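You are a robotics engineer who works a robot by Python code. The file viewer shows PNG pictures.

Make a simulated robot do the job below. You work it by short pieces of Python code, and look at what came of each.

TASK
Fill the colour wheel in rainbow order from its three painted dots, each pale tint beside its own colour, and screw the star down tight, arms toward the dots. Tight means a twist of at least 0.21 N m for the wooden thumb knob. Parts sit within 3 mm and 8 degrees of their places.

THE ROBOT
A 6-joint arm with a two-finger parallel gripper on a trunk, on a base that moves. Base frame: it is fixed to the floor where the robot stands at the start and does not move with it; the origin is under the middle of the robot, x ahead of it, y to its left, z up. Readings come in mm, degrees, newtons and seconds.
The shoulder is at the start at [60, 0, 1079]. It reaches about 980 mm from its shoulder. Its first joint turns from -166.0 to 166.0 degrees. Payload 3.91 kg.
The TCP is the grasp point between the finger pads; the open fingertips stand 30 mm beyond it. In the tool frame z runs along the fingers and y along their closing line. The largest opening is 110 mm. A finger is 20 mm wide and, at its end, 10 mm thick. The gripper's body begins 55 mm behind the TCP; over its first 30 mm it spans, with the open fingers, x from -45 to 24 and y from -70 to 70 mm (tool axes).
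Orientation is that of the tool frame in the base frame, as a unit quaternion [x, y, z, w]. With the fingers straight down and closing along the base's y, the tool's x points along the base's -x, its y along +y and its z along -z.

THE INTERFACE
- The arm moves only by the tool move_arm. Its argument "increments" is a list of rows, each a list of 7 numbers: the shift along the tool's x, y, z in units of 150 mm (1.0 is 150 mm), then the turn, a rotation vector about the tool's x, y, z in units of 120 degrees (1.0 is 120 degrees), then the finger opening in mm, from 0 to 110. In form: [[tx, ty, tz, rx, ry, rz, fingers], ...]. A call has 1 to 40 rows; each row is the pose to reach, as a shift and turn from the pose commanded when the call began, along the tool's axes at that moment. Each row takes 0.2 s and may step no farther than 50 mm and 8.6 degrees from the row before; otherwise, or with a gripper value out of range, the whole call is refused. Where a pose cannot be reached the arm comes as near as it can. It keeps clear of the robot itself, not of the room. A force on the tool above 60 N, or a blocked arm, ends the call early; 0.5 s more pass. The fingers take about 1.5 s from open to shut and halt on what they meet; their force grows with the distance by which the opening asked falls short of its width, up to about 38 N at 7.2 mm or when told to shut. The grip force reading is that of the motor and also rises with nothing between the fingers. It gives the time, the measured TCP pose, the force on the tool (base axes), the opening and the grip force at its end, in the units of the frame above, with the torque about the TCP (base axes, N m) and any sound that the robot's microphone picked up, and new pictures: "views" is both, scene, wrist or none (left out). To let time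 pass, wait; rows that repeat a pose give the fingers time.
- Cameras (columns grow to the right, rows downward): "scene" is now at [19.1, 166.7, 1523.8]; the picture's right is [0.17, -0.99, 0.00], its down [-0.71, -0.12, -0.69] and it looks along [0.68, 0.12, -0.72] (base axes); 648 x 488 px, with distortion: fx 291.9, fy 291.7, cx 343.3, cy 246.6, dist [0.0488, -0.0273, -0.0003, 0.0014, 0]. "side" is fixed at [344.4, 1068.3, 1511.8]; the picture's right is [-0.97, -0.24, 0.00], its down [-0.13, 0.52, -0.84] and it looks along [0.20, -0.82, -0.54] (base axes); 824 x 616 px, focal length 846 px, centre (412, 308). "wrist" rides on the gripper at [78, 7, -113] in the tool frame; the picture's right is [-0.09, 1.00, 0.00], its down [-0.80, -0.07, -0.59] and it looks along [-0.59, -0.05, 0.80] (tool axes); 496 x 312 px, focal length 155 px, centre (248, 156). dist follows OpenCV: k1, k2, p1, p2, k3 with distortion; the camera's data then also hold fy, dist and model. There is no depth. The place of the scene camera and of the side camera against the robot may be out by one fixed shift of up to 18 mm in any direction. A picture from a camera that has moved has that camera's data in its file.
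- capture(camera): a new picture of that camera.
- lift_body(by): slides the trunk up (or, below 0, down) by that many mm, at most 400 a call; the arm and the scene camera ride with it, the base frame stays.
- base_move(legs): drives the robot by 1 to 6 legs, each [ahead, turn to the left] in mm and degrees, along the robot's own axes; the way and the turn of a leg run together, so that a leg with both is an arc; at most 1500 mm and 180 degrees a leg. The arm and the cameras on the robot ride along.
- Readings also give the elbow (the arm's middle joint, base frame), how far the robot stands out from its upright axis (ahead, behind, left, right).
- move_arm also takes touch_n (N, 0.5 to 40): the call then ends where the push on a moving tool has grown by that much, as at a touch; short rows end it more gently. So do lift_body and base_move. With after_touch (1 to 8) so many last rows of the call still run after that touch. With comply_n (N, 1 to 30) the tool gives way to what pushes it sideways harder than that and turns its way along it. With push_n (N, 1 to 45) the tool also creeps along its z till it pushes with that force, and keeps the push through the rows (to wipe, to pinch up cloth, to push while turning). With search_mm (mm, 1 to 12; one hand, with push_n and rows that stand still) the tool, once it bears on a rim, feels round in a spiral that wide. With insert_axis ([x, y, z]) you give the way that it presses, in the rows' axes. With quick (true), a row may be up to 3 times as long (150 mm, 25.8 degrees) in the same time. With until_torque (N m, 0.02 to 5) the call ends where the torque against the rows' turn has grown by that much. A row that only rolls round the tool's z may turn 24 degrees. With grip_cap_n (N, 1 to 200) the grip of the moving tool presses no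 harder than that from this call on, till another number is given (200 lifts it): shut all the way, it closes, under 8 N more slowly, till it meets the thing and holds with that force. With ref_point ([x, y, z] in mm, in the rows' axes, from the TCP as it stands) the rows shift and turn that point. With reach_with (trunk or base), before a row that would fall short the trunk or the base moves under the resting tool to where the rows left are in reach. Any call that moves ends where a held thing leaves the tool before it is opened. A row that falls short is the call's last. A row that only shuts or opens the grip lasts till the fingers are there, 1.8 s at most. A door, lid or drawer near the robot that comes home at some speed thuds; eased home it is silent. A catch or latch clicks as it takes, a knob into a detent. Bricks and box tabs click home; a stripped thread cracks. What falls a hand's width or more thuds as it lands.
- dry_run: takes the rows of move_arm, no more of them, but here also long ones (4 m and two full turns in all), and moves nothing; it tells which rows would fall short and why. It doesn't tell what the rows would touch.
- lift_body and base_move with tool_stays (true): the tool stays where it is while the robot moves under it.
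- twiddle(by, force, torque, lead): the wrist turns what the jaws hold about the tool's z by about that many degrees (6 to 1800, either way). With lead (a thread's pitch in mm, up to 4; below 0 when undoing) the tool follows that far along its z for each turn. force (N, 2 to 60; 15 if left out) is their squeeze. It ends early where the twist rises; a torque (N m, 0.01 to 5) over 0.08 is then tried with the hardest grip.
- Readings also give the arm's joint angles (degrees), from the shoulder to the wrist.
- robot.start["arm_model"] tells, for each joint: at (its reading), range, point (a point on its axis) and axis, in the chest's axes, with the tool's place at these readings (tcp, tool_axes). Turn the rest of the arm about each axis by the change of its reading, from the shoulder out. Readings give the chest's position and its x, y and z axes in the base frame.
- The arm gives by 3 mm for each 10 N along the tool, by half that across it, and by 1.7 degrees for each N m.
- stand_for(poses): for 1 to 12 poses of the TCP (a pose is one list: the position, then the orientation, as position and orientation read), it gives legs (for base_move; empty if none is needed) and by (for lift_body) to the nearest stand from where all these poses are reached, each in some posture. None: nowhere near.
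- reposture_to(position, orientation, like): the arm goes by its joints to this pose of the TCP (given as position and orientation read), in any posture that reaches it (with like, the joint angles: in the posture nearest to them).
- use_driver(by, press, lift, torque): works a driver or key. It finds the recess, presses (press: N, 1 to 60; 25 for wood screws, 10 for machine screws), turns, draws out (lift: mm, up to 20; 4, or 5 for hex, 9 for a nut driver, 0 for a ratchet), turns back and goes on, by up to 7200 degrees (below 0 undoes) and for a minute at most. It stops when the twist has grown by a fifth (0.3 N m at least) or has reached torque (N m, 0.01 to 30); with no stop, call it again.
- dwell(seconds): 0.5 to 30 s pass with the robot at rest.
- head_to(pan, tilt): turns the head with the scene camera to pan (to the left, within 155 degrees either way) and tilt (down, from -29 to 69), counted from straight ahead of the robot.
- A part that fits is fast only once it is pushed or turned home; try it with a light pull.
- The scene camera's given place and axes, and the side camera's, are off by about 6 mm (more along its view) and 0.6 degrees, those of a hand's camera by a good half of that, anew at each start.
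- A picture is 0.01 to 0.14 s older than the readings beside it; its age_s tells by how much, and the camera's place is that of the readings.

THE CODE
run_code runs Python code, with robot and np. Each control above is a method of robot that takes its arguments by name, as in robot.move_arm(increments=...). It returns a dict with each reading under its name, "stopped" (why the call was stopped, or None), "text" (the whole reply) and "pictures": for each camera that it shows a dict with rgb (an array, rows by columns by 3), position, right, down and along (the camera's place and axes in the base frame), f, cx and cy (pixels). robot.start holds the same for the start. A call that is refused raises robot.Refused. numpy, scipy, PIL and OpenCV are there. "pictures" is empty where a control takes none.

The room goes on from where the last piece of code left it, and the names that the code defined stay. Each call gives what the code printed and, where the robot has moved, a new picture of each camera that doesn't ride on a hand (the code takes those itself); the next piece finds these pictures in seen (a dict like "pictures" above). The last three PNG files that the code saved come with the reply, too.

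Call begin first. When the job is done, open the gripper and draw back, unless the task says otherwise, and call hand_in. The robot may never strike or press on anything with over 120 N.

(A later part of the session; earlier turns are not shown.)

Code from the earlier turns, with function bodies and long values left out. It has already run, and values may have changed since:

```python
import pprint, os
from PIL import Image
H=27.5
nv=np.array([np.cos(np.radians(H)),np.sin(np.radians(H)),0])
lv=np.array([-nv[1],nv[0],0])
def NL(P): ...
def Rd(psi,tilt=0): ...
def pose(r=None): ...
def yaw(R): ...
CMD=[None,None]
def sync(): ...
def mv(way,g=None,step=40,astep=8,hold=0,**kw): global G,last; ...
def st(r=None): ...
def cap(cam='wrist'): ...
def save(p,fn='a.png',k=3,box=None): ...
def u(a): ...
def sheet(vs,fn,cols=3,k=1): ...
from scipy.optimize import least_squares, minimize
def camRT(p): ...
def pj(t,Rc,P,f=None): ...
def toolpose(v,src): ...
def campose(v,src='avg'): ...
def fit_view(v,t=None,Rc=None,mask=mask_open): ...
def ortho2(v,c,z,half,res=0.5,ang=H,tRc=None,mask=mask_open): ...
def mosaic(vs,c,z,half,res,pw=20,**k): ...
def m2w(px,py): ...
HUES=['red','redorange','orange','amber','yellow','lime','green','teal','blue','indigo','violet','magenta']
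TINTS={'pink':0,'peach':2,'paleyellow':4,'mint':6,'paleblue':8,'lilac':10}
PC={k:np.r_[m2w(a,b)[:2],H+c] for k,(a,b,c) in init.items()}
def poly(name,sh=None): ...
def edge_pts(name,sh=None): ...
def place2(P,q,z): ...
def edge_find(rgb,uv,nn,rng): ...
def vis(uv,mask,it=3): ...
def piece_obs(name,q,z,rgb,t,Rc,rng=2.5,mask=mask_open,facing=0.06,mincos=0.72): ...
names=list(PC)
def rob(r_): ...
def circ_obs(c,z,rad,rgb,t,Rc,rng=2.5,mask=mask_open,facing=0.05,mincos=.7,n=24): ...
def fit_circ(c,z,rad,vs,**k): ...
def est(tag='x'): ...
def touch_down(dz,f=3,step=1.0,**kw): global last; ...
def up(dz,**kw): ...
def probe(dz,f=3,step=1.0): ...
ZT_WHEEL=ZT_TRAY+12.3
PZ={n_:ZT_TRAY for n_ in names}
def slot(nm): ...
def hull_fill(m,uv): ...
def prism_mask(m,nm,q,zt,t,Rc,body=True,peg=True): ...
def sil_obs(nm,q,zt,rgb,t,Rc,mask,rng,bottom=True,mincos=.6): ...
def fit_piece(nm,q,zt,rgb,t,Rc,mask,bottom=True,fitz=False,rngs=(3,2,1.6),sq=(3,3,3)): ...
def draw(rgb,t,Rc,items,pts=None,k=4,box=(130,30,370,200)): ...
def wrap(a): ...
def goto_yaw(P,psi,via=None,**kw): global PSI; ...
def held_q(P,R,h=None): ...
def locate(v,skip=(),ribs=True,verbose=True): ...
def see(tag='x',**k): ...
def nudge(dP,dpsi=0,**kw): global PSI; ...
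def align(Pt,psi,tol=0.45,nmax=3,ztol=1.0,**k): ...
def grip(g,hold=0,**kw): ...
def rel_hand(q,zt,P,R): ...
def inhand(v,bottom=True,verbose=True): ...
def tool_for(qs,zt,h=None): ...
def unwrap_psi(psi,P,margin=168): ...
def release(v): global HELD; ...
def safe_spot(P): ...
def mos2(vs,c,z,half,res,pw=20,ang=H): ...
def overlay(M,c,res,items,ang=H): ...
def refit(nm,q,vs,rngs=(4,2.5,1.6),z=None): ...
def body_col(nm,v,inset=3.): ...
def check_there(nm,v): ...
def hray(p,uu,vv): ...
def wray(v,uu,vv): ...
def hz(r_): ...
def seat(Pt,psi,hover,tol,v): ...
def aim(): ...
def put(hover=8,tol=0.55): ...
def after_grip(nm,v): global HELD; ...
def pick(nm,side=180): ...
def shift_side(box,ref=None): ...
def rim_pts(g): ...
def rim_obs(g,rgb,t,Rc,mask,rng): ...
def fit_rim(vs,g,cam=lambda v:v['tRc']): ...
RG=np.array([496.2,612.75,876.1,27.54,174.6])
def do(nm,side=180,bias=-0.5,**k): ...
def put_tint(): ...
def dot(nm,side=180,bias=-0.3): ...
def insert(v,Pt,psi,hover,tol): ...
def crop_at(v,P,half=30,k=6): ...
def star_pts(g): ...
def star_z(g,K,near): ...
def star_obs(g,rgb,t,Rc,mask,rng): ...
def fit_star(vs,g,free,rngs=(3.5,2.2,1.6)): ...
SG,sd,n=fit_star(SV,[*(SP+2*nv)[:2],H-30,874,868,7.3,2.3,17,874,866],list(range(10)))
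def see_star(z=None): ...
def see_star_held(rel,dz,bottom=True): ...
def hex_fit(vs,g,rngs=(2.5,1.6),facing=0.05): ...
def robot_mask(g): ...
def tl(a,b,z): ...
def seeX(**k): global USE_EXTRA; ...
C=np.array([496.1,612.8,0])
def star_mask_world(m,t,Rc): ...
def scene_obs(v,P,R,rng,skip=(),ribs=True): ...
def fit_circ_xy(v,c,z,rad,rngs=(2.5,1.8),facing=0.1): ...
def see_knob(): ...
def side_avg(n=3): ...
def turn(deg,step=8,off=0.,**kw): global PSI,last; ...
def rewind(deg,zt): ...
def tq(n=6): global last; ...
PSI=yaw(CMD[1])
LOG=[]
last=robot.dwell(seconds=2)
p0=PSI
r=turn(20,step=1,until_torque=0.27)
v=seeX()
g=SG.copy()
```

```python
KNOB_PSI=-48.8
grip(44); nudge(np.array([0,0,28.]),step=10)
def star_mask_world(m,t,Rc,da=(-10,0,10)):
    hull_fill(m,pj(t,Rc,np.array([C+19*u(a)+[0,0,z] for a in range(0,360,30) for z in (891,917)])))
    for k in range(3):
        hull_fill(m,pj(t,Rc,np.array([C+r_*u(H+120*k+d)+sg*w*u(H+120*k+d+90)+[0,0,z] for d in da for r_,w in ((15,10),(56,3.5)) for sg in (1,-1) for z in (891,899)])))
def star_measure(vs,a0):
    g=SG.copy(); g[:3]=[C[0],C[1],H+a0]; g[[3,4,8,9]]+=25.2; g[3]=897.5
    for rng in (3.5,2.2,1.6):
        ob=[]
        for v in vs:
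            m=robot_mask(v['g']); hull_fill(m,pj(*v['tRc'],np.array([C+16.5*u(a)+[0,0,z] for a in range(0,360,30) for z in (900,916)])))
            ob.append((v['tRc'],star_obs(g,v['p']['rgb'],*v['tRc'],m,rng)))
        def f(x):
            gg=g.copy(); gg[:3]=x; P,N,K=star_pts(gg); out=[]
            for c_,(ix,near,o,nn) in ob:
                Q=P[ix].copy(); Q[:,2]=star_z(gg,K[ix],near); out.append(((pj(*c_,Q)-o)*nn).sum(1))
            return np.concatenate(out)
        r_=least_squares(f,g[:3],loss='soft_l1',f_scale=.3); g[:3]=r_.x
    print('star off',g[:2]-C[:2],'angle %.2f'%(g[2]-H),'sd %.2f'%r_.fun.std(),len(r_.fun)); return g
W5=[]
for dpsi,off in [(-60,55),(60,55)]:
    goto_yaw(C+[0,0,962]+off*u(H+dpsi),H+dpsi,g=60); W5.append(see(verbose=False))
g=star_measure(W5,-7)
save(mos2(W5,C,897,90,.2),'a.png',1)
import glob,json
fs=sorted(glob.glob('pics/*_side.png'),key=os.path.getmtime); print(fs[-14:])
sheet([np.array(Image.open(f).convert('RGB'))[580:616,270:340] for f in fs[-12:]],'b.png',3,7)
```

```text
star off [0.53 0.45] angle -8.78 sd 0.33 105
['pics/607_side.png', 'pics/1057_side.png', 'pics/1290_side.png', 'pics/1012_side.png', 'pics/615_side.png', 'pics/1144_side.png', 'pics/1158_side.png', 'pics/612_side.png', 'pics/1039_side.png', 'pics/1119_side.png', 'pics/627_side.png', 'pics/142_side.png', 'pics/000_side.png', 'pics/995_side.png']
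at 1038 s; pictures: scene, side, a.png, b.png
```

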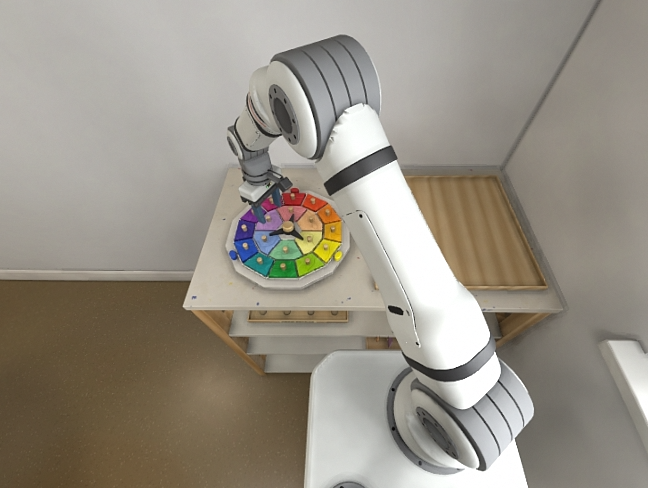

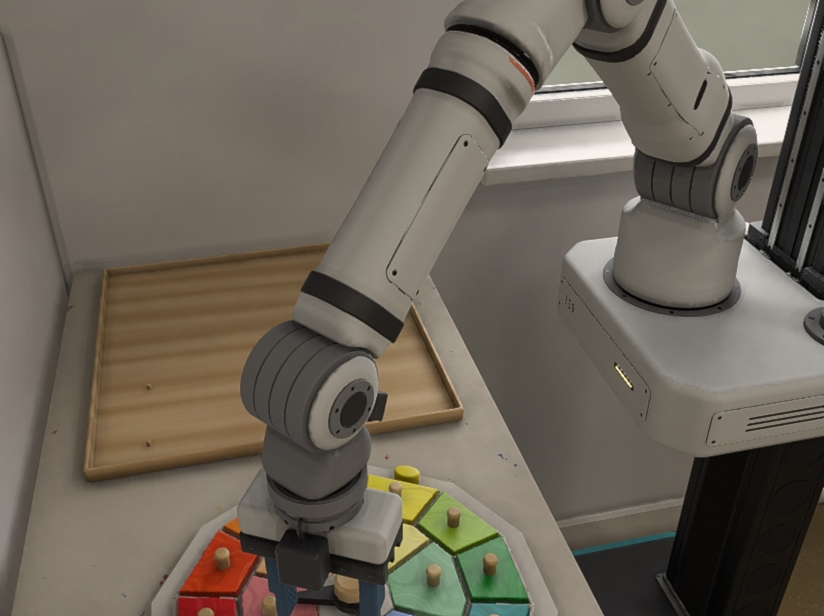

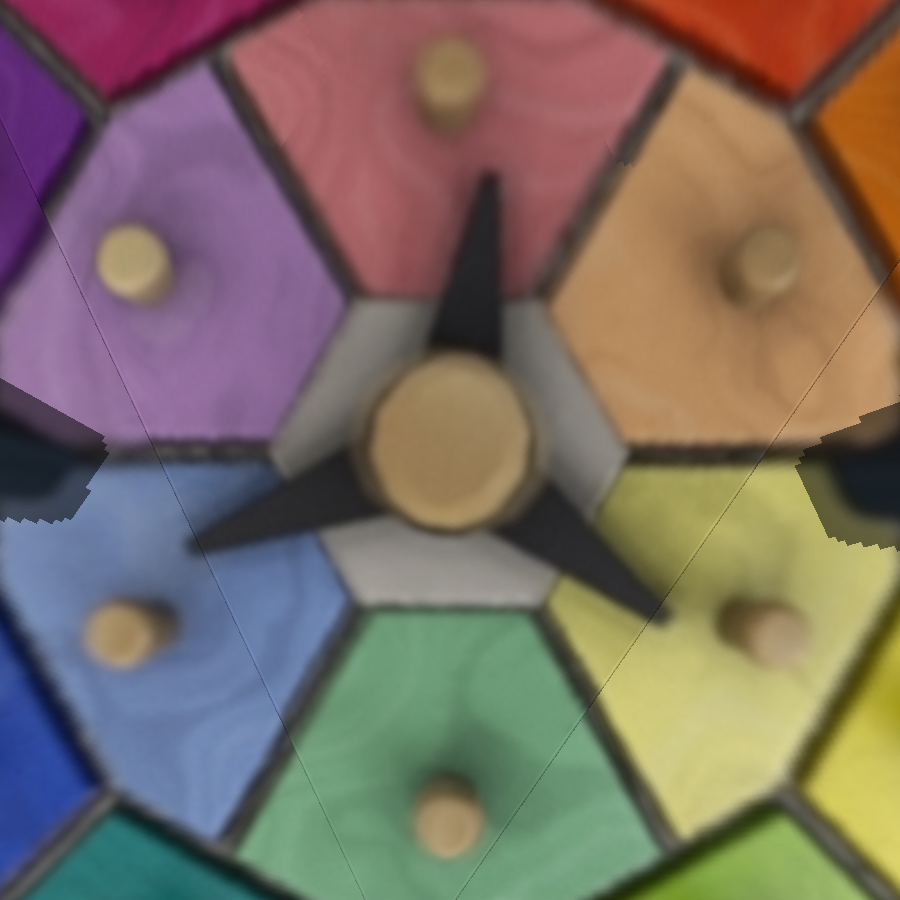

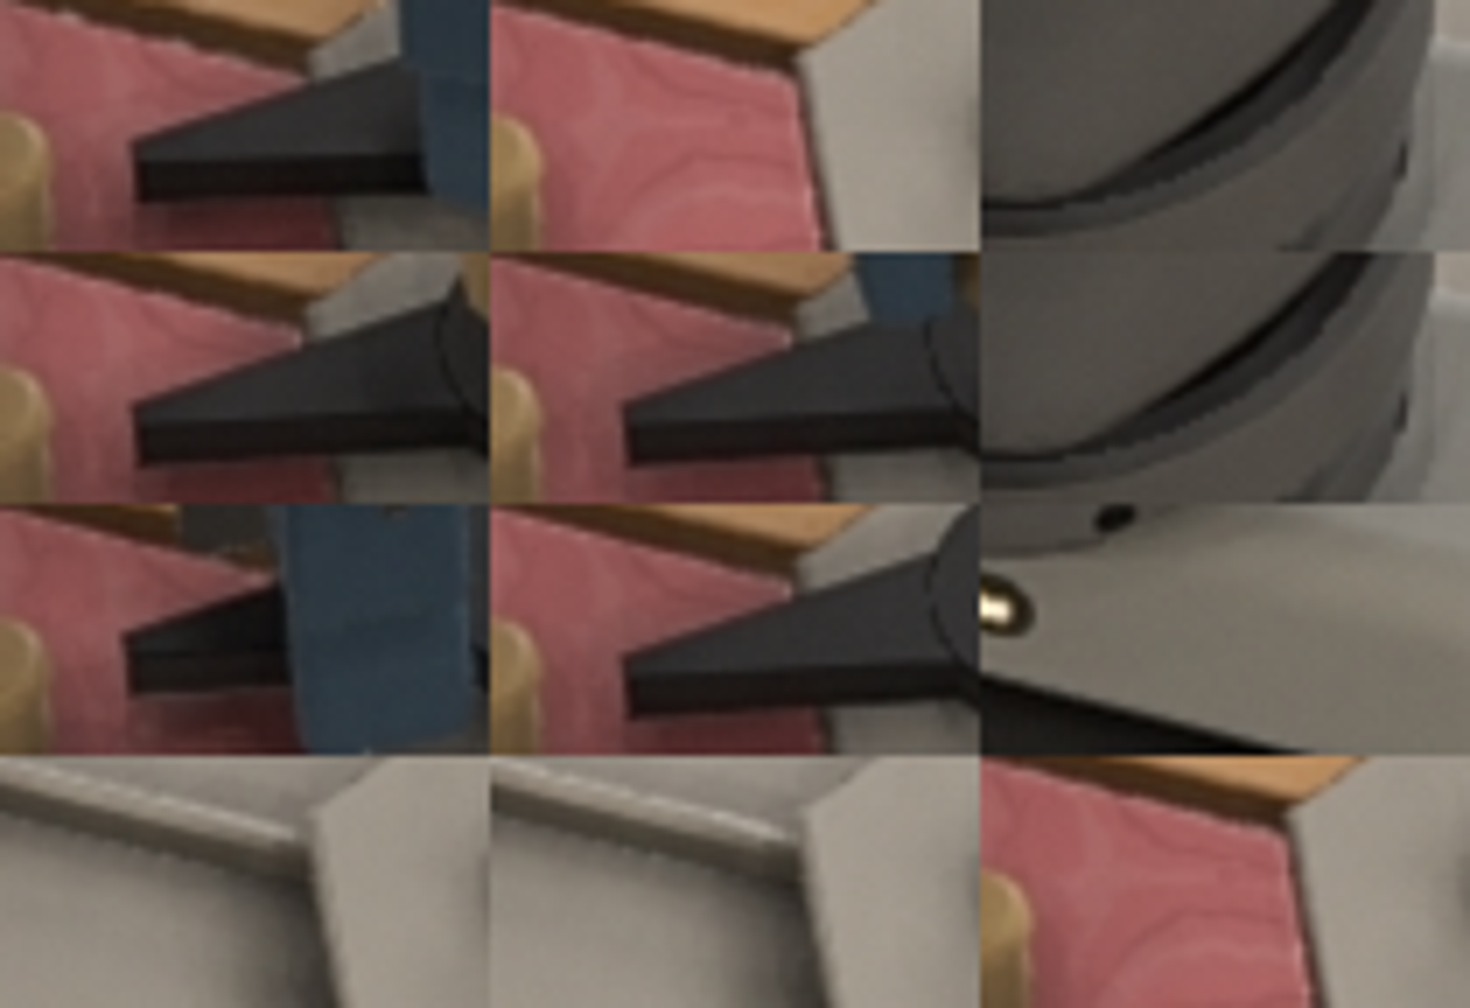

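```python
fs=sorted(glob.glob('pics/*_side.png'),key=lambda f:int(os.path.basename(f).split('_')[0])); print(fs[-12:])
ims=[]
for f in fs[-12:]:
    a=np.array(Image.open(f).convert('RGB')); ims.append(a[580:616,270:340])
    col=a[588:616,293:297].astype(float); red=(col[...,0]-col[...,2]).mean(1); w=np.clip(1-red/35,0,1); print(f,'tip row %.2f'%(588+(w*np.arange(28)).sum()/max(w.sum(),1e-6)),'%.1f'%w.sum())
sheet(ims,'b.png',3,7)
```

```text
['pics/1200_side.png', 'pics/1219_side.png', 'pics/1220_side.png', 'pics/1259_side.png', 'pics/1260_side.png', 'pics/1289_side.png', 'pics/1290_side.png', 'pics/1347_side.png', 'pics/1353_side.png', 'pics/1356_side.png', 'pics/1357_side.png', 'pics/1366_side.png']
pics/1200_side.png tip row 604.27 8.5
pics/1219_side.png tip row 604.30 8.2
pics/1220_side.png tip row 604.25 8.2
pics/1259_side.png tip row 604.31 8.6
pics/1260_side.png tip row 604.32 8.6
pics/1289_side.png tip row 603.64 9.2
pics/1290_side.png tip row 603.73 9.3
pics/1347_side.png tip row 600.18 8.8
pics/1353_side.png tip row 597.89 8.9
pics/1356_side.png tip row 597.76 8.8
pics/1357_side.png tip row 597.75 8.7
pics/1366_side.png tip row 596.94 18.8
at 1038 s; pictures: b.png
```

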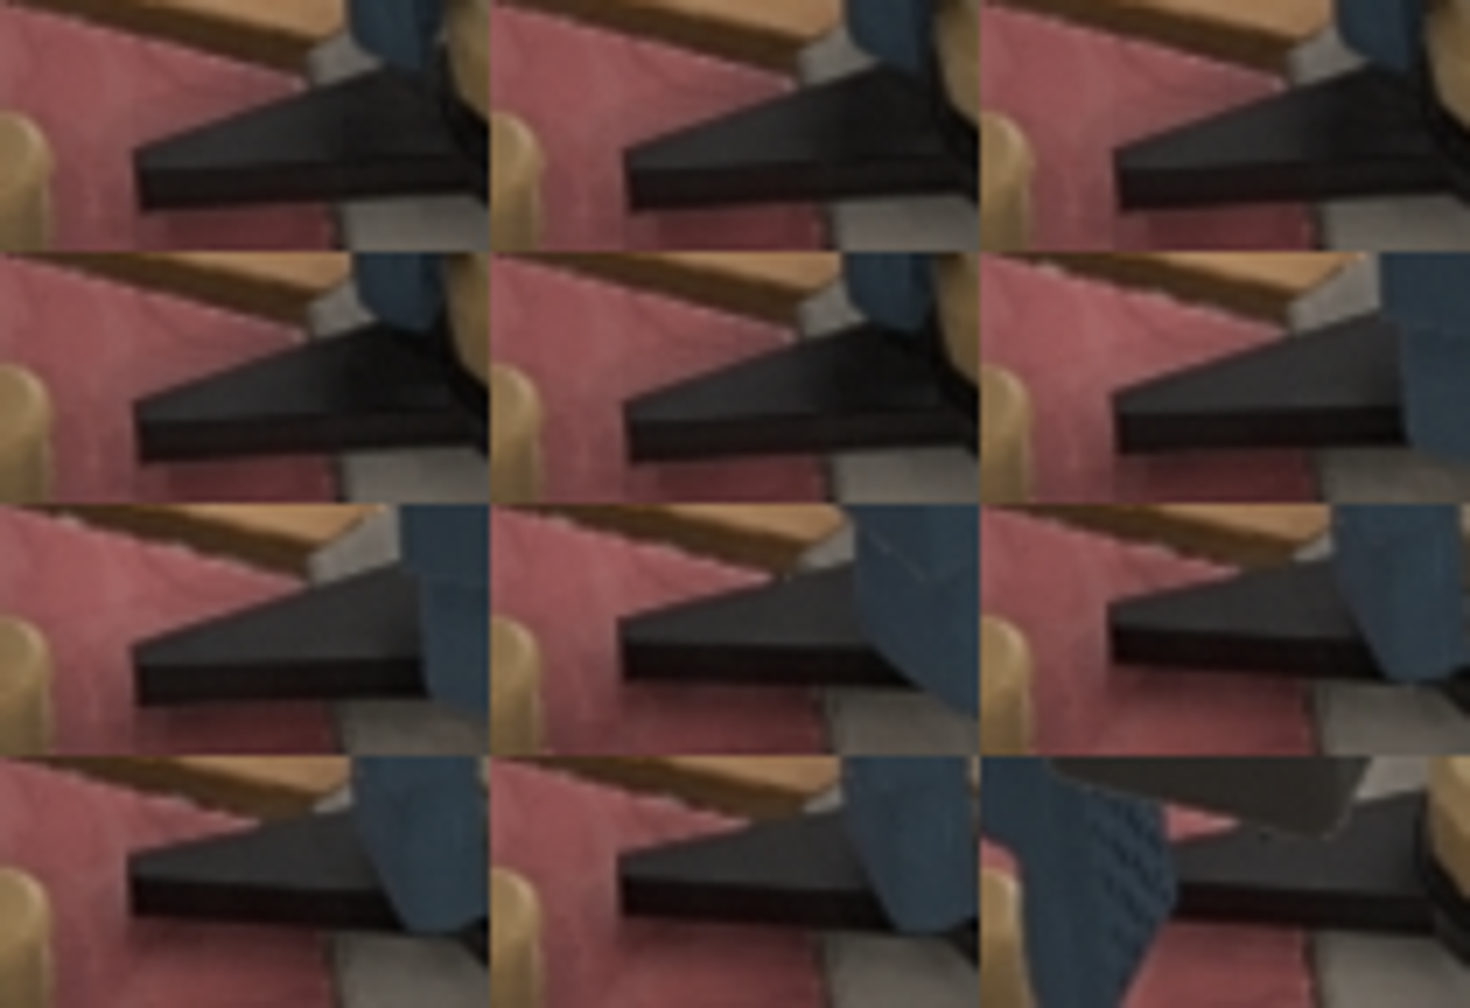

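```python
def centre_on_knob(psi,zt=933.0):
    goto_yaw(C+[0,0,962],psi,g=44); v=seeX(verbose=False); e=C+[0,0,zt]-(v['Pl']*.75+v['Pa']*.25)
    r=mv([(CMD[0]+e,CMD[1])],step=5,touch_n=4); assert not r['stopped']
    for i in range(5):
        v=seeX(verbose=False); e=C+[0,0,zt]-(v['Pl']*.75+v['Pa']*.25)
        if (np.linalg.norm(e[:2])<.45 and abs(e[2])<1) or i==4: break
        nudge(e*.7)
    print(' centred',e)
def tip_row():
    a=cap('side')['rgb']; col=a[588:616,293:297].astype(float); red=(col[...,0]-col[...,2]).mean(1); w=np.clip(1-red/35,0,1); r_=588+(w*np.arange(28)).sum()/max(w.sum(),1e-6)
    print('   side tip row %.2f (%.1f) -> star %.1f deg'%(r_,w.sum(),(r_-604.3)*8.6/6.5-.2))
centre_on_knob(KNOB_PSI)
grip(0); st(); tip_row()
for d in (10,10,10,10,10,10,30):
    turn(-d,step=2); tip_row()
```

```text
centred [-0.26  0.28 -0.33]
t 1049.0 P [496.9 612.3 933.8] yaw -48.67 z [  0.    0.  -57.3] err [-0.07  0.83 -1.02] F [2.7, 0.9, -0.3] T [-0.01, -0.04, -0.03] w 30.2 gf 37.6 J [-34.3, 41.5, 0.0, 99.4, -0.1, 39.1, 110.6]
   side tip row 597.75 (8.8) -> star -8.9 deg
psi -38.8 (meas -39.0) P [  0.8  -0.4 933.8] F [2.3, 1.1, 0.8] T [-0.02, -0.06, -0.24] w 29.3 J7 101.2 [] []
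   side tip row 598.35 (8.9) -> star -8.1 deg
psi -28.8 (meas -29.0) P [  0.9  -0.2 933.8] F [1.7, 0.1, 1.4] T [0.06, -0.04, -0.24] w 29.3 J7 91.1 [] []
   side tip row 598.83 (8.9) -> star -7.4 deg
psi -18.8 (meas -19.2) P [  1.4  -0.2 933.6] F [2.6, 1.6, 0.8] T [-0.06, -0.03, -0.18] w 29.3 J7 81.4 [] []
   side tip row 599.49 (9.2) -> star -6.6 deg
psi -8.8 (meas -9.3) P [  1.4  -0.1 933.6] F [2.3, 1.7, 0.8] T [-0.02, 0.0, -0.16] w 29.3 J7 71.3 [] []
   side tip row 599.79 (9.0) -> star -6.2 deg
psi 1.2 (meas 1.0) P [  1.4   0.  933.6] F [3.1, 0.8, 0.9] T [-0.11, -0.05, -0.14] w 29.3 J7 61.2 [] []
   side tip row 599.84 (8.7) -> star -6.1 deg
psi 11.2 (meas 11.0) P [  1.4   0.  933.6] F [0.8, 4.5, 0.1] T [-0.2, -0.01, -0.09] w 29.3 J7 51.1 [] []
   side tip row 600.16 (8.8) -> star -5.7 deg
psi 41.2 (meas 41.0) P [  1.2   0.3 933.7] F [1.5, 3.5, 0.5] T [-0.03, -0.06, -0.04] w 29.3 J7 21.5 [] []
   side tip row 600.79 (8.7) -> star -4.8 deg
at 1060 s; pictures: scene, side
```

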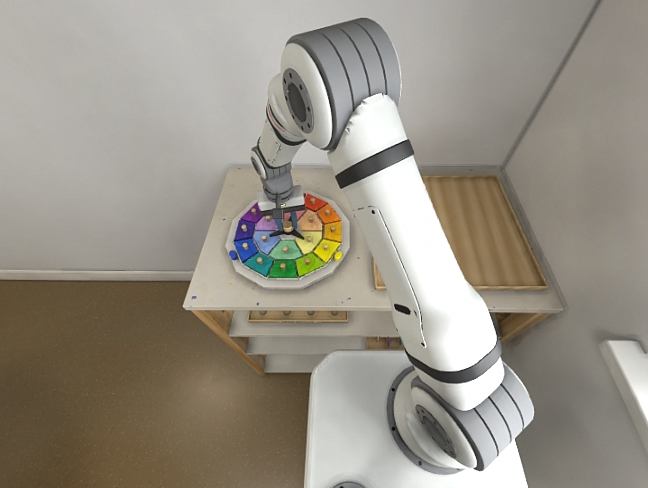

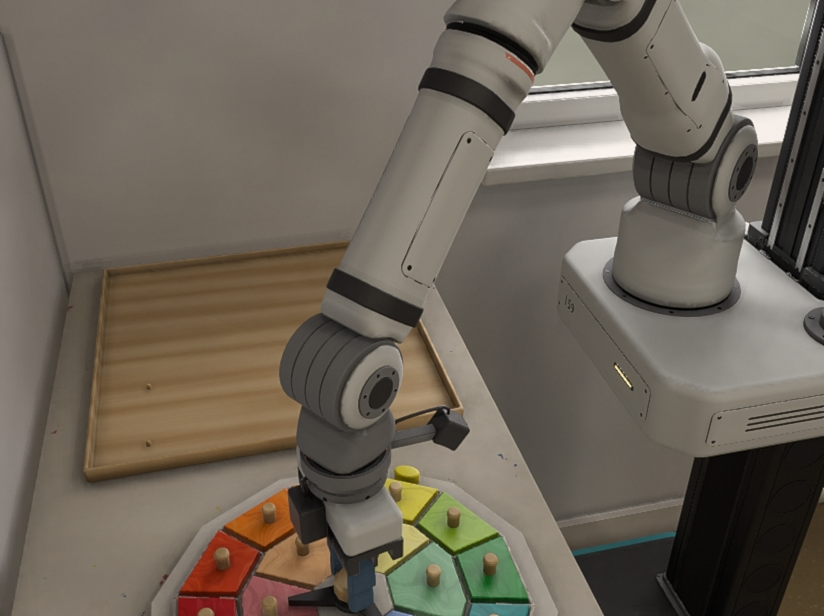

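```python
turn(-30,step=3); tip_row(); KNOB_PSI=PSI
grip(44); nudge(np.array([0,0,28.]),step=10)
PA=C+48*nv
goto_yaw(PA+[0,0,960],H,g=30); v=see(verbose=False); star_measure([v],-4.5)
e=PA+[0,0,923.3]-v['Pl']; r=mv([(CMD[0]+e,CMD[1])],step=4,touch_n=4); assert not r['stopped']
v=see(); g=star_measure([v],-4.5); print(NL(v['Pl']-C)); tip_row()
save(v['p'],'a.png',6,(130,10,370,190))
```

```text
psi 71.2 (meas 71.2) P [ -0.5   1.  934.5] F [1.2, 2.3, 0.4] T [0.07, -0.24, 0.0] w 29.3 J7 -8.8 [] []
   side tip row 600.50 (8.6) -> star -5.2 deg
star off [0.75 0.43] angle -5.01 sd 0.15 52
  loc d [-0.16 -0.08 -0.3   0.    0.07  0.02] n 169 ribs 0 res 0.34 vs cmd [-1.05  1.16 -1.37]
star off [0.63 0.45] angle -5.05 sd 0.19 50
[ 47.18   0.42 923.04]
   side tip row 601.50 (28.0) -> star -3.9 deg
at 1069 s; pictures: scene, side, a.png
```

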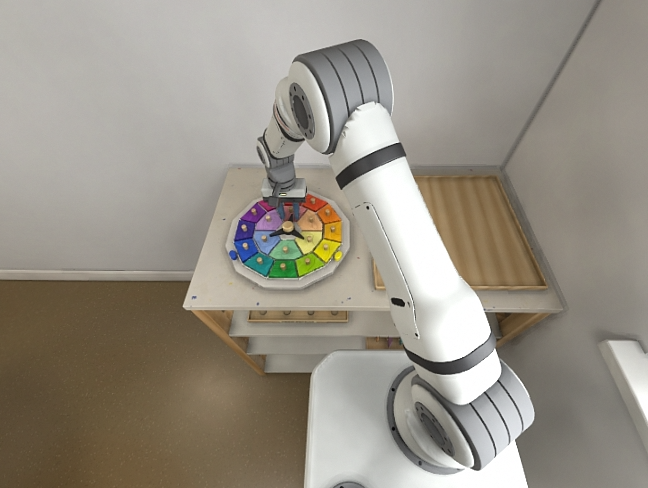

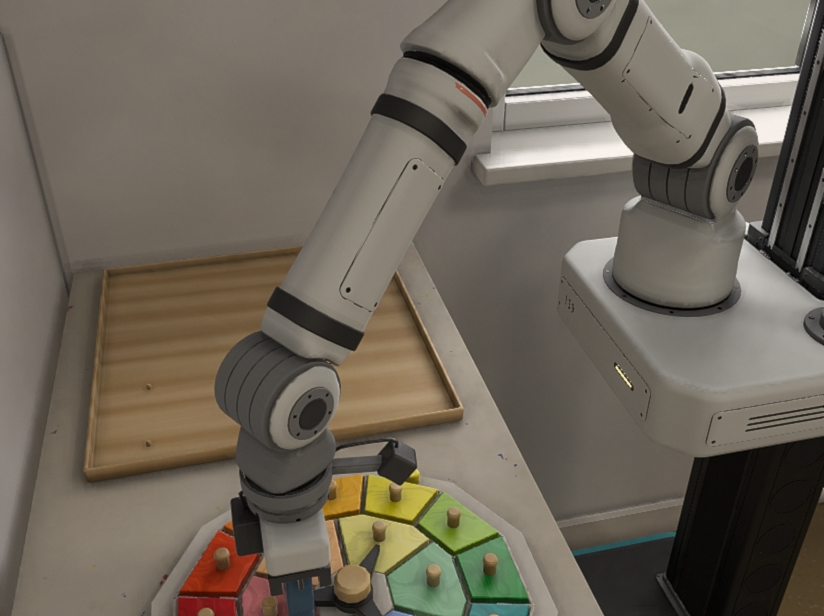

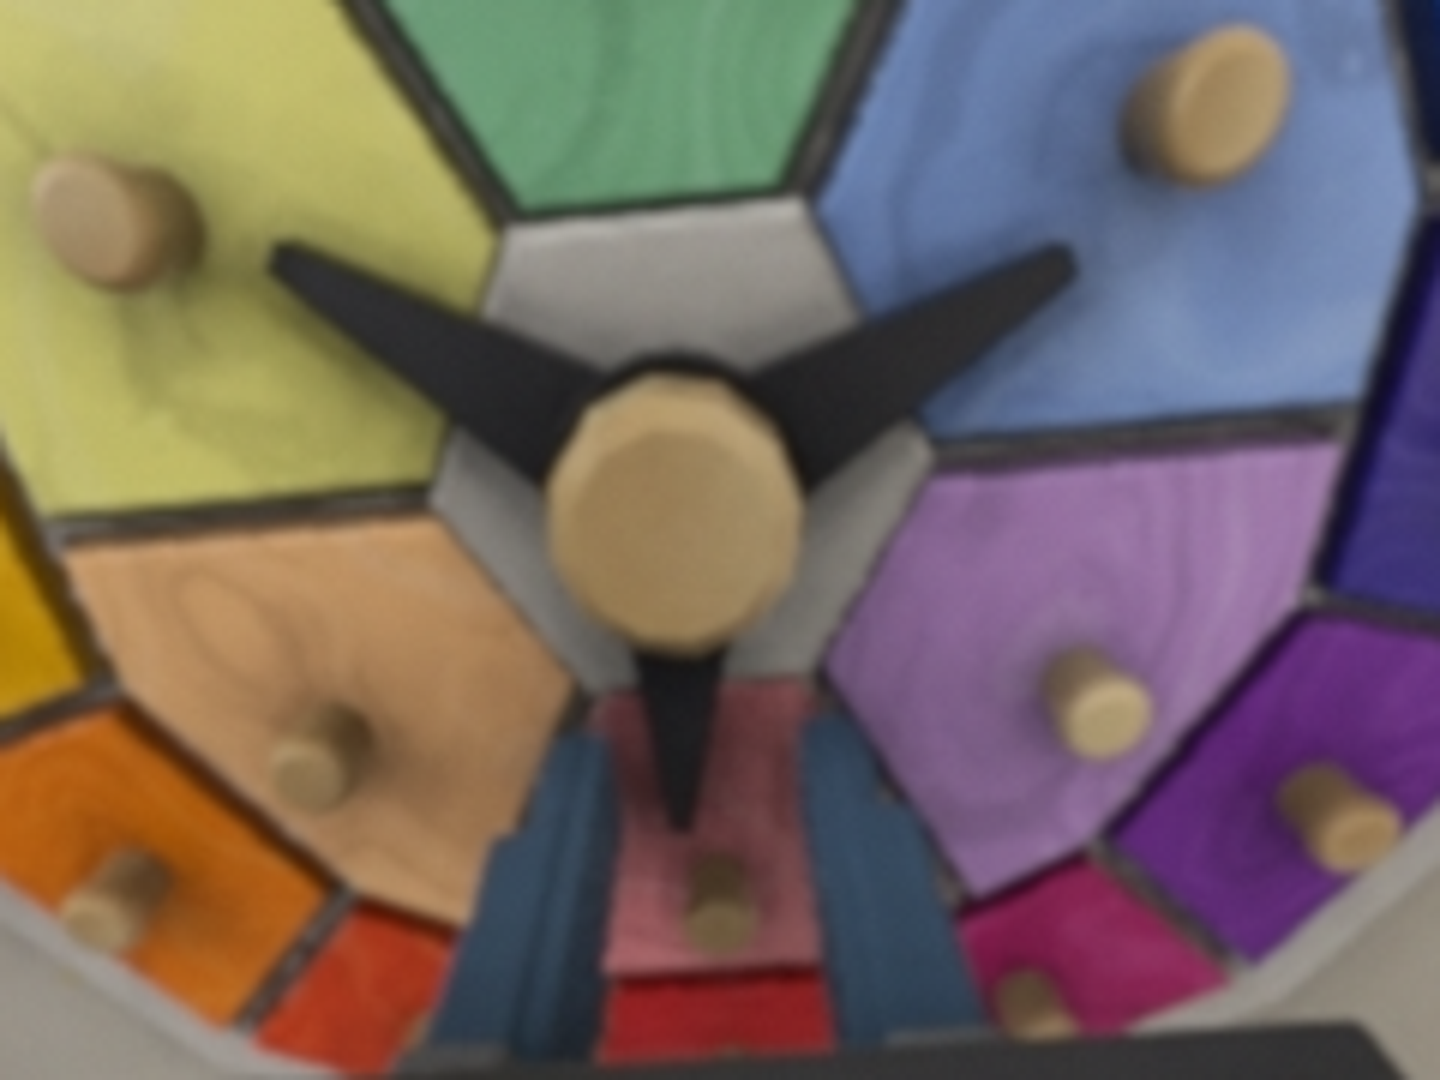

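```python
a=-5
for d in (8,2,2,1,1,1,1):
    P0=CMD[0].copy()
    r=mv([(CMD[0]+d*lv,CMD[1])],step=0.7,touch_n=3.5)
    if r['stopped']: CMD[1]=Rd(PSI)
    v=see(verbose=False); print(NL(v['Pl']-C),last['text'].split('\n')[4]); g=star_measure([v],a+(d*1.3 if d<5 else 2)); a=g[2]-H
    if a>6.3 or r['stopped']: break
save(v['p'],'a.png',6,(130,10,370,190))
```

```text
[ 47.6    7.31 923.44] mean force: [0.45, -0.36, 0.32]
star off [0.62 0.36] angle -4.66 sd 0.22 45
[ 46.61   9.53 922.89] mean force: [0.51, -0.36, 0.12]
star off [0.17 0.68] angle -1.78 sd 0.15 46
[ 47.08  11.64 923.27] mean force: [0.38, -0.56, 0.59]
star off [0.41 0.52] angle 1.61 sd 0.19 44
[ 47.22  12.75 923.16] mean force: [0.64, -0.64, 0.75]
star off [0.45 0.62] angle 3.13 sd 0.19 44
[ 47.39  13.55 922.97] mean force: [0.12, -0.79, 0.6]
star off [0.6  0.42] angle 4.70 sd 0.18 44
[ 47.64  15.05 923.53] mean force: [0.79, -0.7, -1.08]
star off [0.69 0.3 ] angle 6.94 sd 0.17 44
at 1079 s; pictures: scene, side, a.png
```

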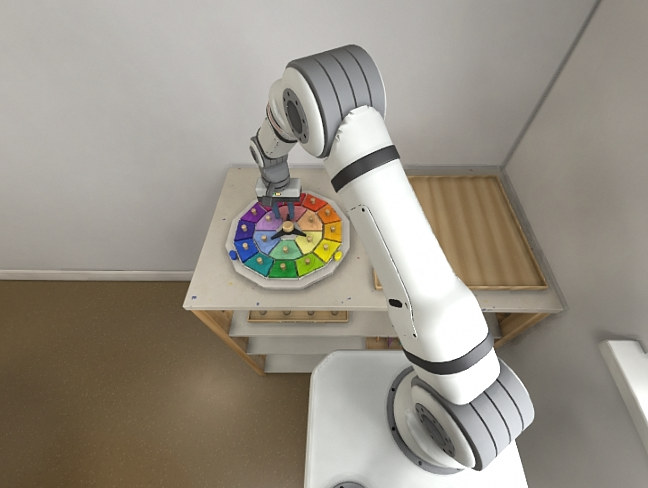

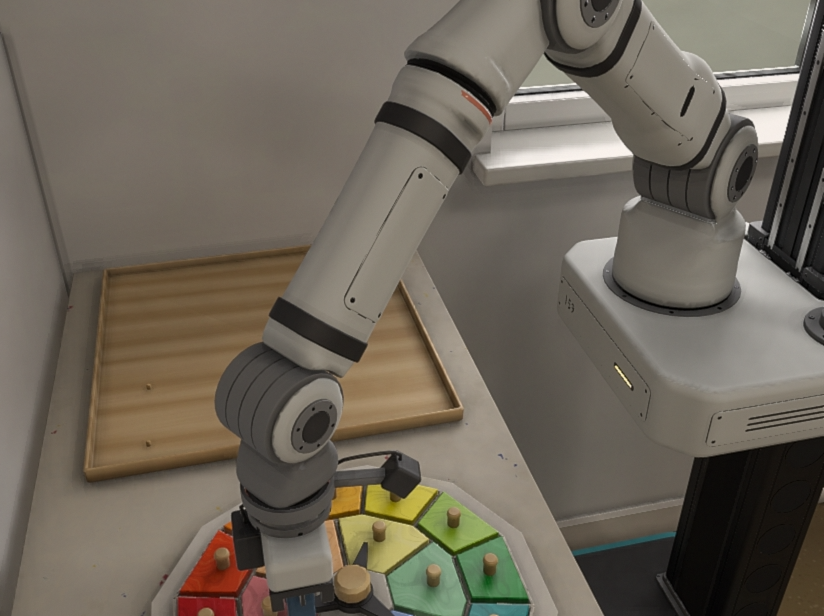

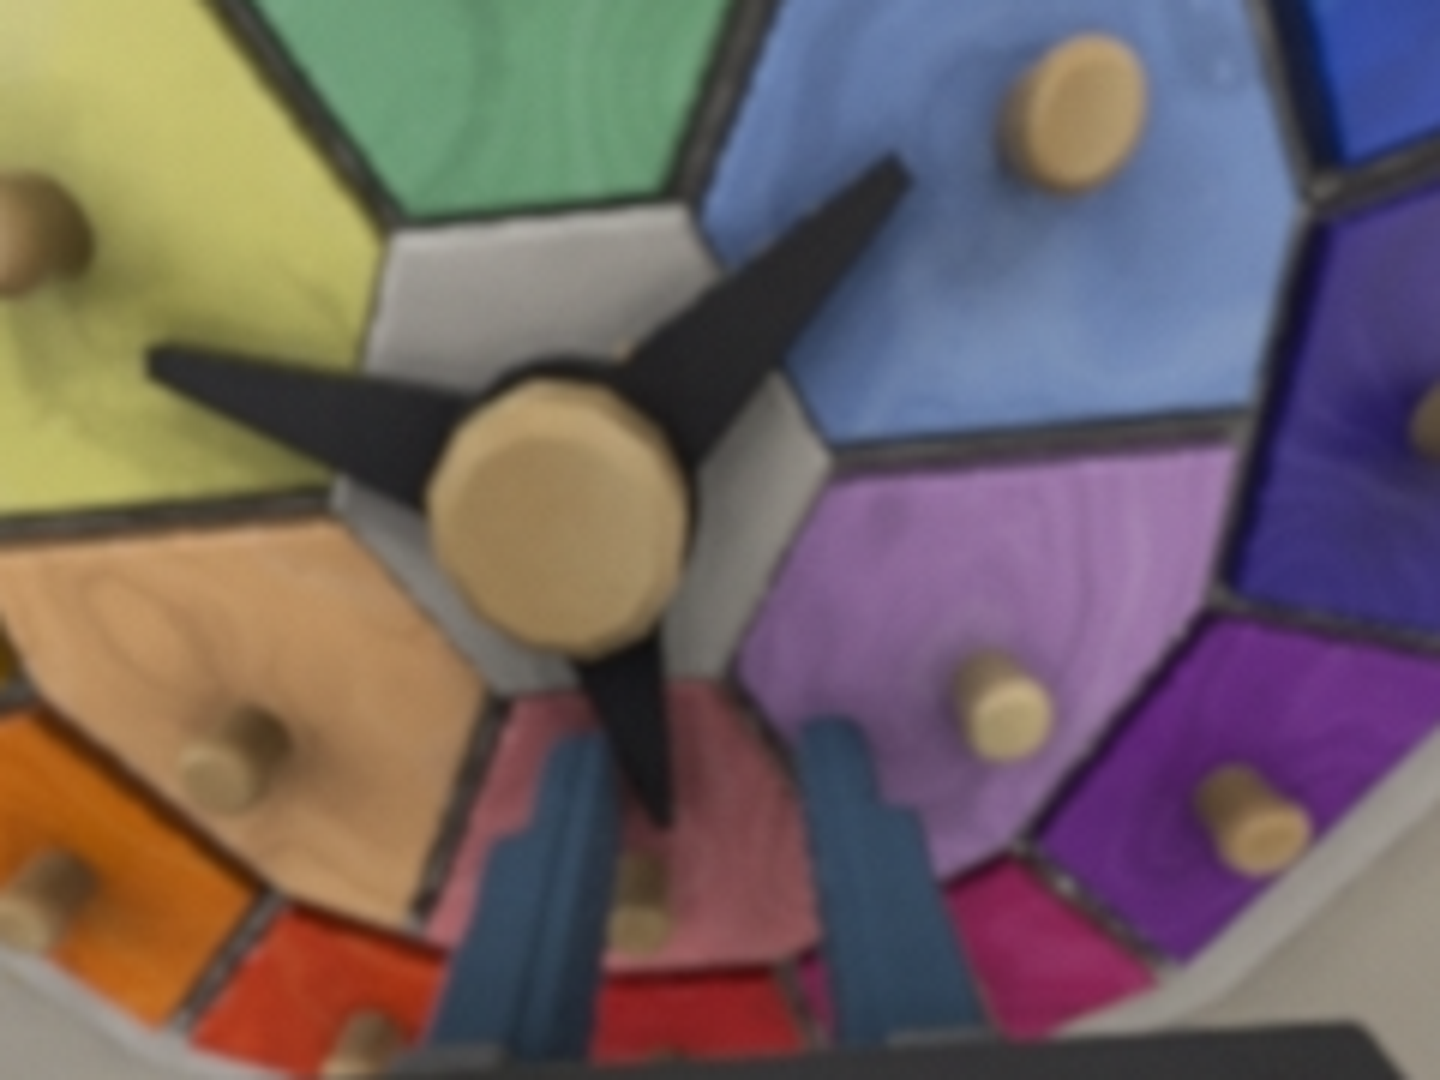

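```python
nudge(-6*lv,step=3); nudge(np.array([0,0,962-CMD[0][2]]),step=12)
centre_on_knob(KNOB_PSI)
grip(0); st(); tip_row()
for d in (30,30,15,15,10,10):
    r=turn(d,step=2); tip_row()
    if r['ft_torque'][2]>0.33: break
```

```text
centred [-0.22  0.56 -0.86]
t 1090.6 P [496.9 611.9 934.4] yaw 71.20 z [  0.09   0.07 -57.3 ] err [-0.42 -0.44 -1.19] F [-1.2, 0.3, 0.7] T [0.03, -0.05, -0.04] w 29.2 gf 37.8 J [-34.3, 41.6, 0.0, 99.3, 0.0, 39.1, -9.2]
   side tip row 610.68 (8.2) -> star 8.2 deg
psi 41.2 (meas 41.7) P [  0.9  -0.9 934.4] F [-3.4, -2.2, 0.8] T [0.02, 0.02, 0.08] w 29.2 J7 19.7 [] []
   side tip row 610.50 (8.5) -> star 8.0 deg
psi 11.2 (meas 11.6) P [  0.8  -0.9 934.3] F [-0.3, -1.6, -0.4] T [0.17, 0.1, 0.13] w 29.2 J7 50.1 [] []
   side tip row 610.20 (8.8) -> star 7.6 deg
psi -3.8 (meas -3.6) P [  0.7  -0.9 934.3] F [-0.6, -2.2, -2.6] T [0.1, -0.03, 0.05] w 29.2 J7 65.3 [] []
   side tip row 609.63 (8.7) -> star 6.8 deg
psi -18.8 (meas -18.5) P [  0.7  -0.8 934.3] F [-0.5, -2.6, -3.2] T [0.02, 0.01, 0.16] w 29.2 J7 80.6 [] []
   side tip row 609.23 (8.9) -> star 6.3 deg
psi -28.8 (meas -28.0) P [  0.7  -0.8 934.3] F [-4.2, -3.0, -1.4] T [0.13, -0.05, 0.25] w 29.2 J7 90.1 [] []
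   side tip row 608.97 (9.4) -> star 6.0 deg
psi -38.8 (meas -38.2) P [  0.   -0.4 933.1] F [-1.9, -2.1, -2.3] T [0.06, -0.02, 0.27] w 29.2 J7 100.2 [] []
   side tip row 608.50 (9.4) -> star 5.4 deg
at 1104 s; pictures: scene, side
```

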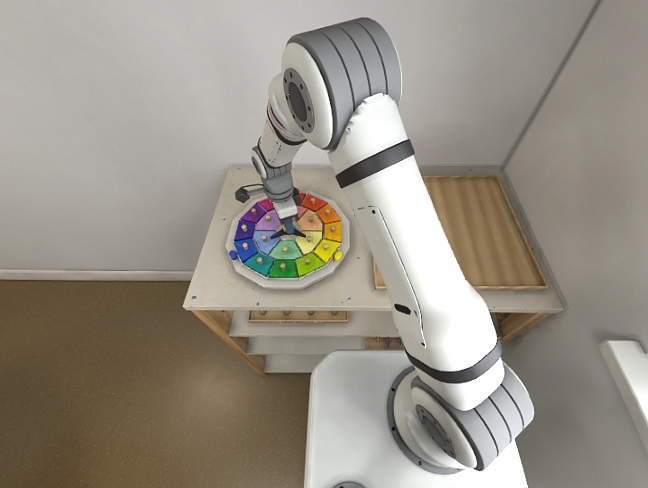

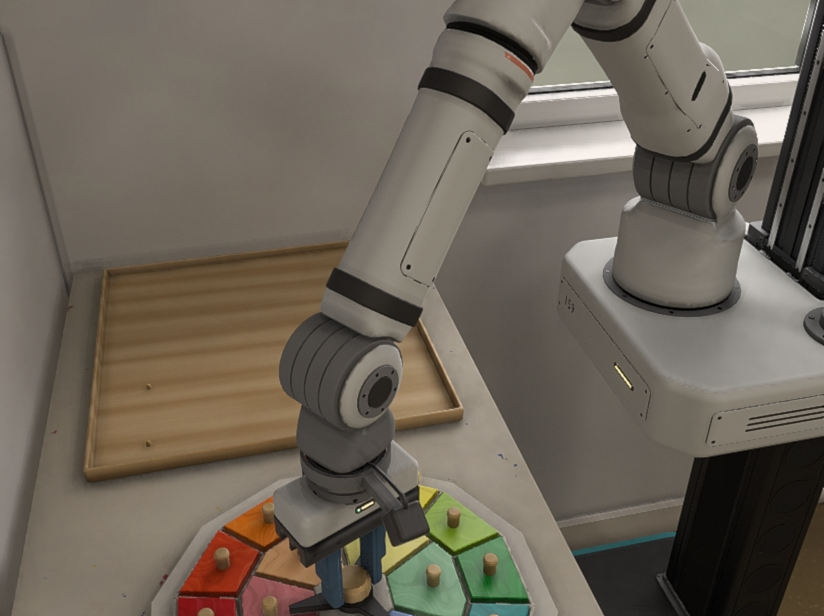

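```python
Ts=[]
for i in range(8):
    r=turn(2,step=1); Ts.append(r['ft_torque'][2]); last=robot.dwell(seconds=1.0); tip_row()
    if len(Ts)>=3 and np.mean(Ts[-3:])>0.31: break
print(Ts)
```

```text
psi -40.8 (meas -40.2) P [  0.1  -0.4 933.1] F [-0.9, -0.9, -3.0] T [0.01, -0.05, 0.26] w 29.2 J7 102.3 [] []
   side tip row 607.89 (9.3) -> star 4.6 deg
psi -42.8 (meas -42.1) P [  0.1  -0.4 933.1] F [-0.6, -1.3, -2.1] T [0.01, 0.04, 0.28] w 29.2 J7 103.9 [] []
   side tip row 607.52 (9.2) -> star 4.1 deg
psi -44.8 (meas -43.9) P [  0.1  -0.4 933.1] F [-1.0, -1.8, -2.5] T [-0.01, -0.03, 0.28] w 29.2 J7 105.9 [] []
   side tip row 607.16 (8.9) -> star 3.6 deg
psi -46.8 (meas -45.9) P [  0.1  -0.3 933.1] F [-0.1, -1.7, -1.9] T [-0.03, 0.15, 0.22] w 29.2 J7 108.0 [] []
   side tip row 606.84 (8.9) -> star 3.2 deg
psi -48.8 (meas -47.9) P [  0.1  -0.3 933.1] F [-0.4, -0.3, -6.3] T [0.02, 0.01, 0.3] w 29.2 J7 110.0 [] []
   side tip row 606.37 (8.9) -> star 2.5 deg
psi -50.8 (meas -50.1) P [  0.1  -0.3 933.1] F [-0.4, -1.7, -3.4] T [-0.08, 0.12, 0.18] w 29.2 J7 112.2 [] []
   side tip row 606.07 (8.8) -> star 2.1 deg
psi -52.8 (meas -52.3) P [  0.1  -0.4 933.2] F [-1.1, -1.8, -2.8] T [-0.05, 0.07, 0.29] w 29.2 J7 114.0 [] []
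   side tip row 605.60 (8.6) -> star 1.5 deg
psi -54.8 (meas -53.9) P [  0.1  -0.4 933.2] F [-1.7, -1.9, -3.2] T [0.07, -0.08, 0.27] w 29.2 J7 115.6 [] []
   side tip row 605.34 (8.5) -> star 1.2 deg
[0.26, 0.28, 0.28, 0.22, 0.3, 0.18, 0.29, 0.27]
at 1117 s; pictures: scene, side
```

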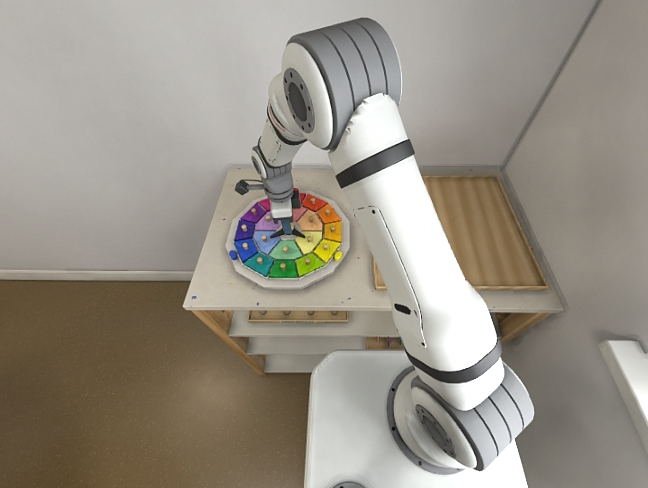

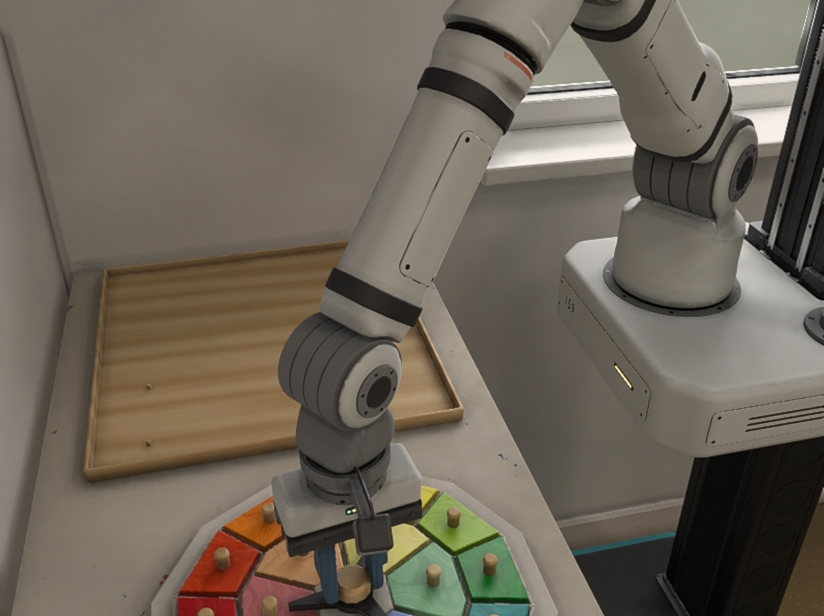

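```python
last=robot.dwell(seconds=2); tq(4); p0=yaw(pose()[1])
r=turn(8,step=0.8,until_torque=0.24); print('turned',p0-yaw(pose()[1])); tip_row()
```

```text
torque [-0.07  0.03  0.04] z each [-0.03  0.04  0.11  0.05] F mean force: [-0.93, -1.73, -2.69]
psi -55.2 (meas -55.2) P [  0.2  -0.3 933.2] F [-1.2, -0.8, -0.1] T [0.01, -0.01, -0.12] w 29.2 J7 116.8 ['stopped in row 3: the torque grew by the amount asked; the commanded pose is now the measured one'] []
turned 0.769130908571853
   side tip row 605.29 (8.6) -> star 1.1 deg
at 1122 s; pictures: scene, side
```

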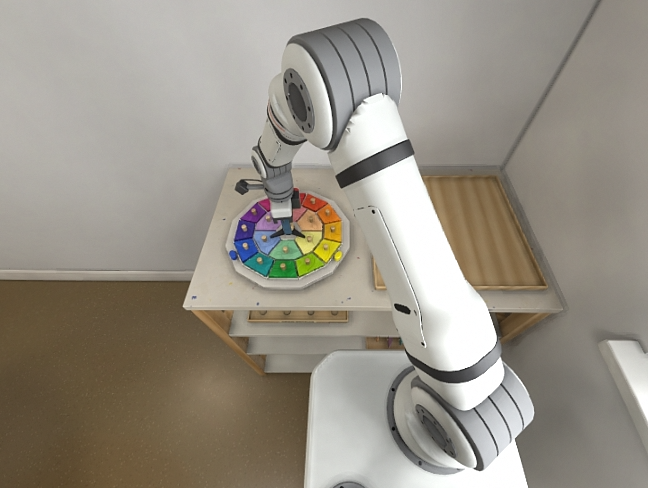

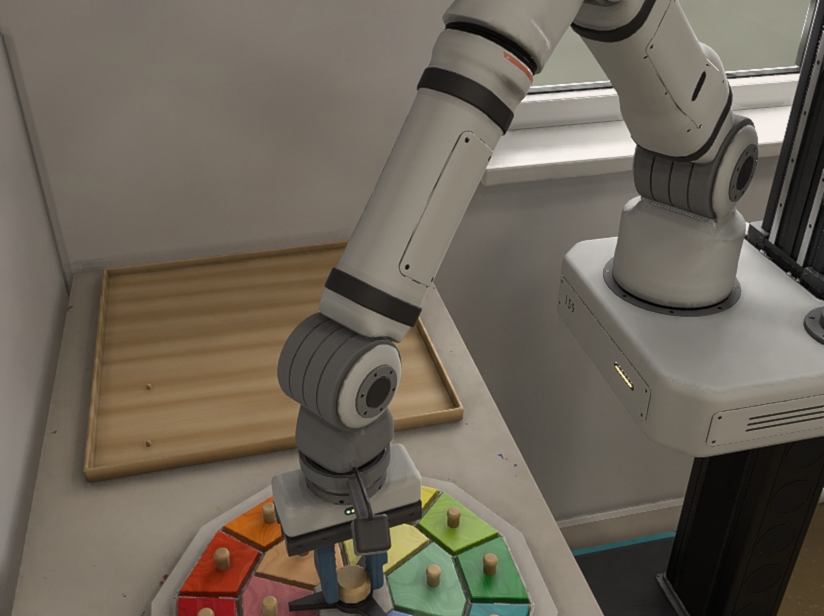

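```python
sync(); PSI=yaw(CMD[1])
r=turn(4,step=1); last=robot.dwell(seconds=1); grip(46); print(last['grip_width']); tip_row()
nudge(np.array([0,0,30.]),step=10); CMD[1]=CMD[1]
W6=[]
for dpsi,off,z in [(-120,30,1000),(-60,30,1000),(0,30,1000),(60,30,1000),(120,30,1000),(180,30,1000),(90,-50,970),(0,-50,970),(-90,-50,970)]:
    goto_yaw(C+[0,0,z]+off*u(H+dpsi),H+dpsi,g=110); W6.append(see(verbose=False))
print('rim',fit_rim(W6,RG))
g=star_measure(W6,0)
for n_ in HUES+list(TINTS):
    x=PC[n_].copy(); z=ZT_WHEEL
    xz=np.r_[x,z]
    for rng in (2,1.5):
        ob=[]
        for v in W6:
            t,Rc=v['tRc']; m=robot_mask(v['g']); star_mask_world(m,t,Rc,(0,))
            for k_ in names: prism_mask(m,k_,PC[k_],PZ[k_],t,Rc,body=False)
            P2,dz,o,nn=sil_obs(n_,xz[:3],xz[3],v['p']['rgb'],t,Rc,m,rng,False,.7)
            if len(o): ob.append((t,Rc,P2,o,nn))
        r_=least_squares(lambda x:np.concatenate([((pj(t,Rc,place2(P2,x[:3],x[3]))-o)*nn).sum(1) for t,Rc,P2,o,nn in ob]),xz,loss='soft_l1',f_scale=.3); xz=r_.x
    d=xz[:3]-slot(n_); print('%-11s off %.1f mm  %.1f deg  height %+.1f'%(n_,np.hypot(*d[:2]),wrap(d[2]),xz[3]-ZT_WHEEL))
save(mos2(W6[:6],C,ZT_WHEEL,190,0.33),'a.png',1)
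```

```text
psi -59.2 (meas -58.0) P [  0.1  -0.4 933.2] F [0.2, -0.9, -0.4] T [0.04, -0.04, 0.34] w 29.2 J7 119.9 [] []
45.5
   side tip row 604.88 (8.9) -> star 0.6 deg
rim (array([496.22, 612.61, 876.98,  27.55, 173.88]), np.float64(0.23139958626147394), 318)
star off [0.4  0.26] angle 0.11 sd 0.21 451
red         off 0.2 mm  0.4 deg  height -0.5
redorange   off 0.2 mm  0.2 deg  height +0.0
orange      off 0.9 mm  0.1 deg  height -0.6
amber       off 0.6 mm  0.2 deg  height -1.2
yellow      off 0.3 mm  -0.2 deg  height +0.8
lime        off 1.0 mm  -0.6 deg  height -0.6
green       off 0.8 mm  0.0 deg  height -1.8
teal        off 0.1 mm  0.0 deg  height -1.0
blue        off 0.8 mm  -0.1 deg  height -0.8
indigo      off 0.5 mm  -0.1 deg  height -0.6
violet      off 0.8 mm  -0.1 deg  height -0.9
magenta     off 1.6 mm  0.3 deg  height +0.6
pink        off 0.3 mm  -0.2 deg  height +0.5
peach       off 0.5 mm  0.0 deg  height +0.6
paleyellow  off 0.8 mm  0.0 deg  height +0.8
mint        off 0.8 mm  -0.3 deg  height +0.6
paleblue    off 0.4 mm  0.3 deg  height +1.1
lilac       off 0.2 mm  0.0 deg  height +0.6
at 1151 s; pictures: scene, side, a.png
```

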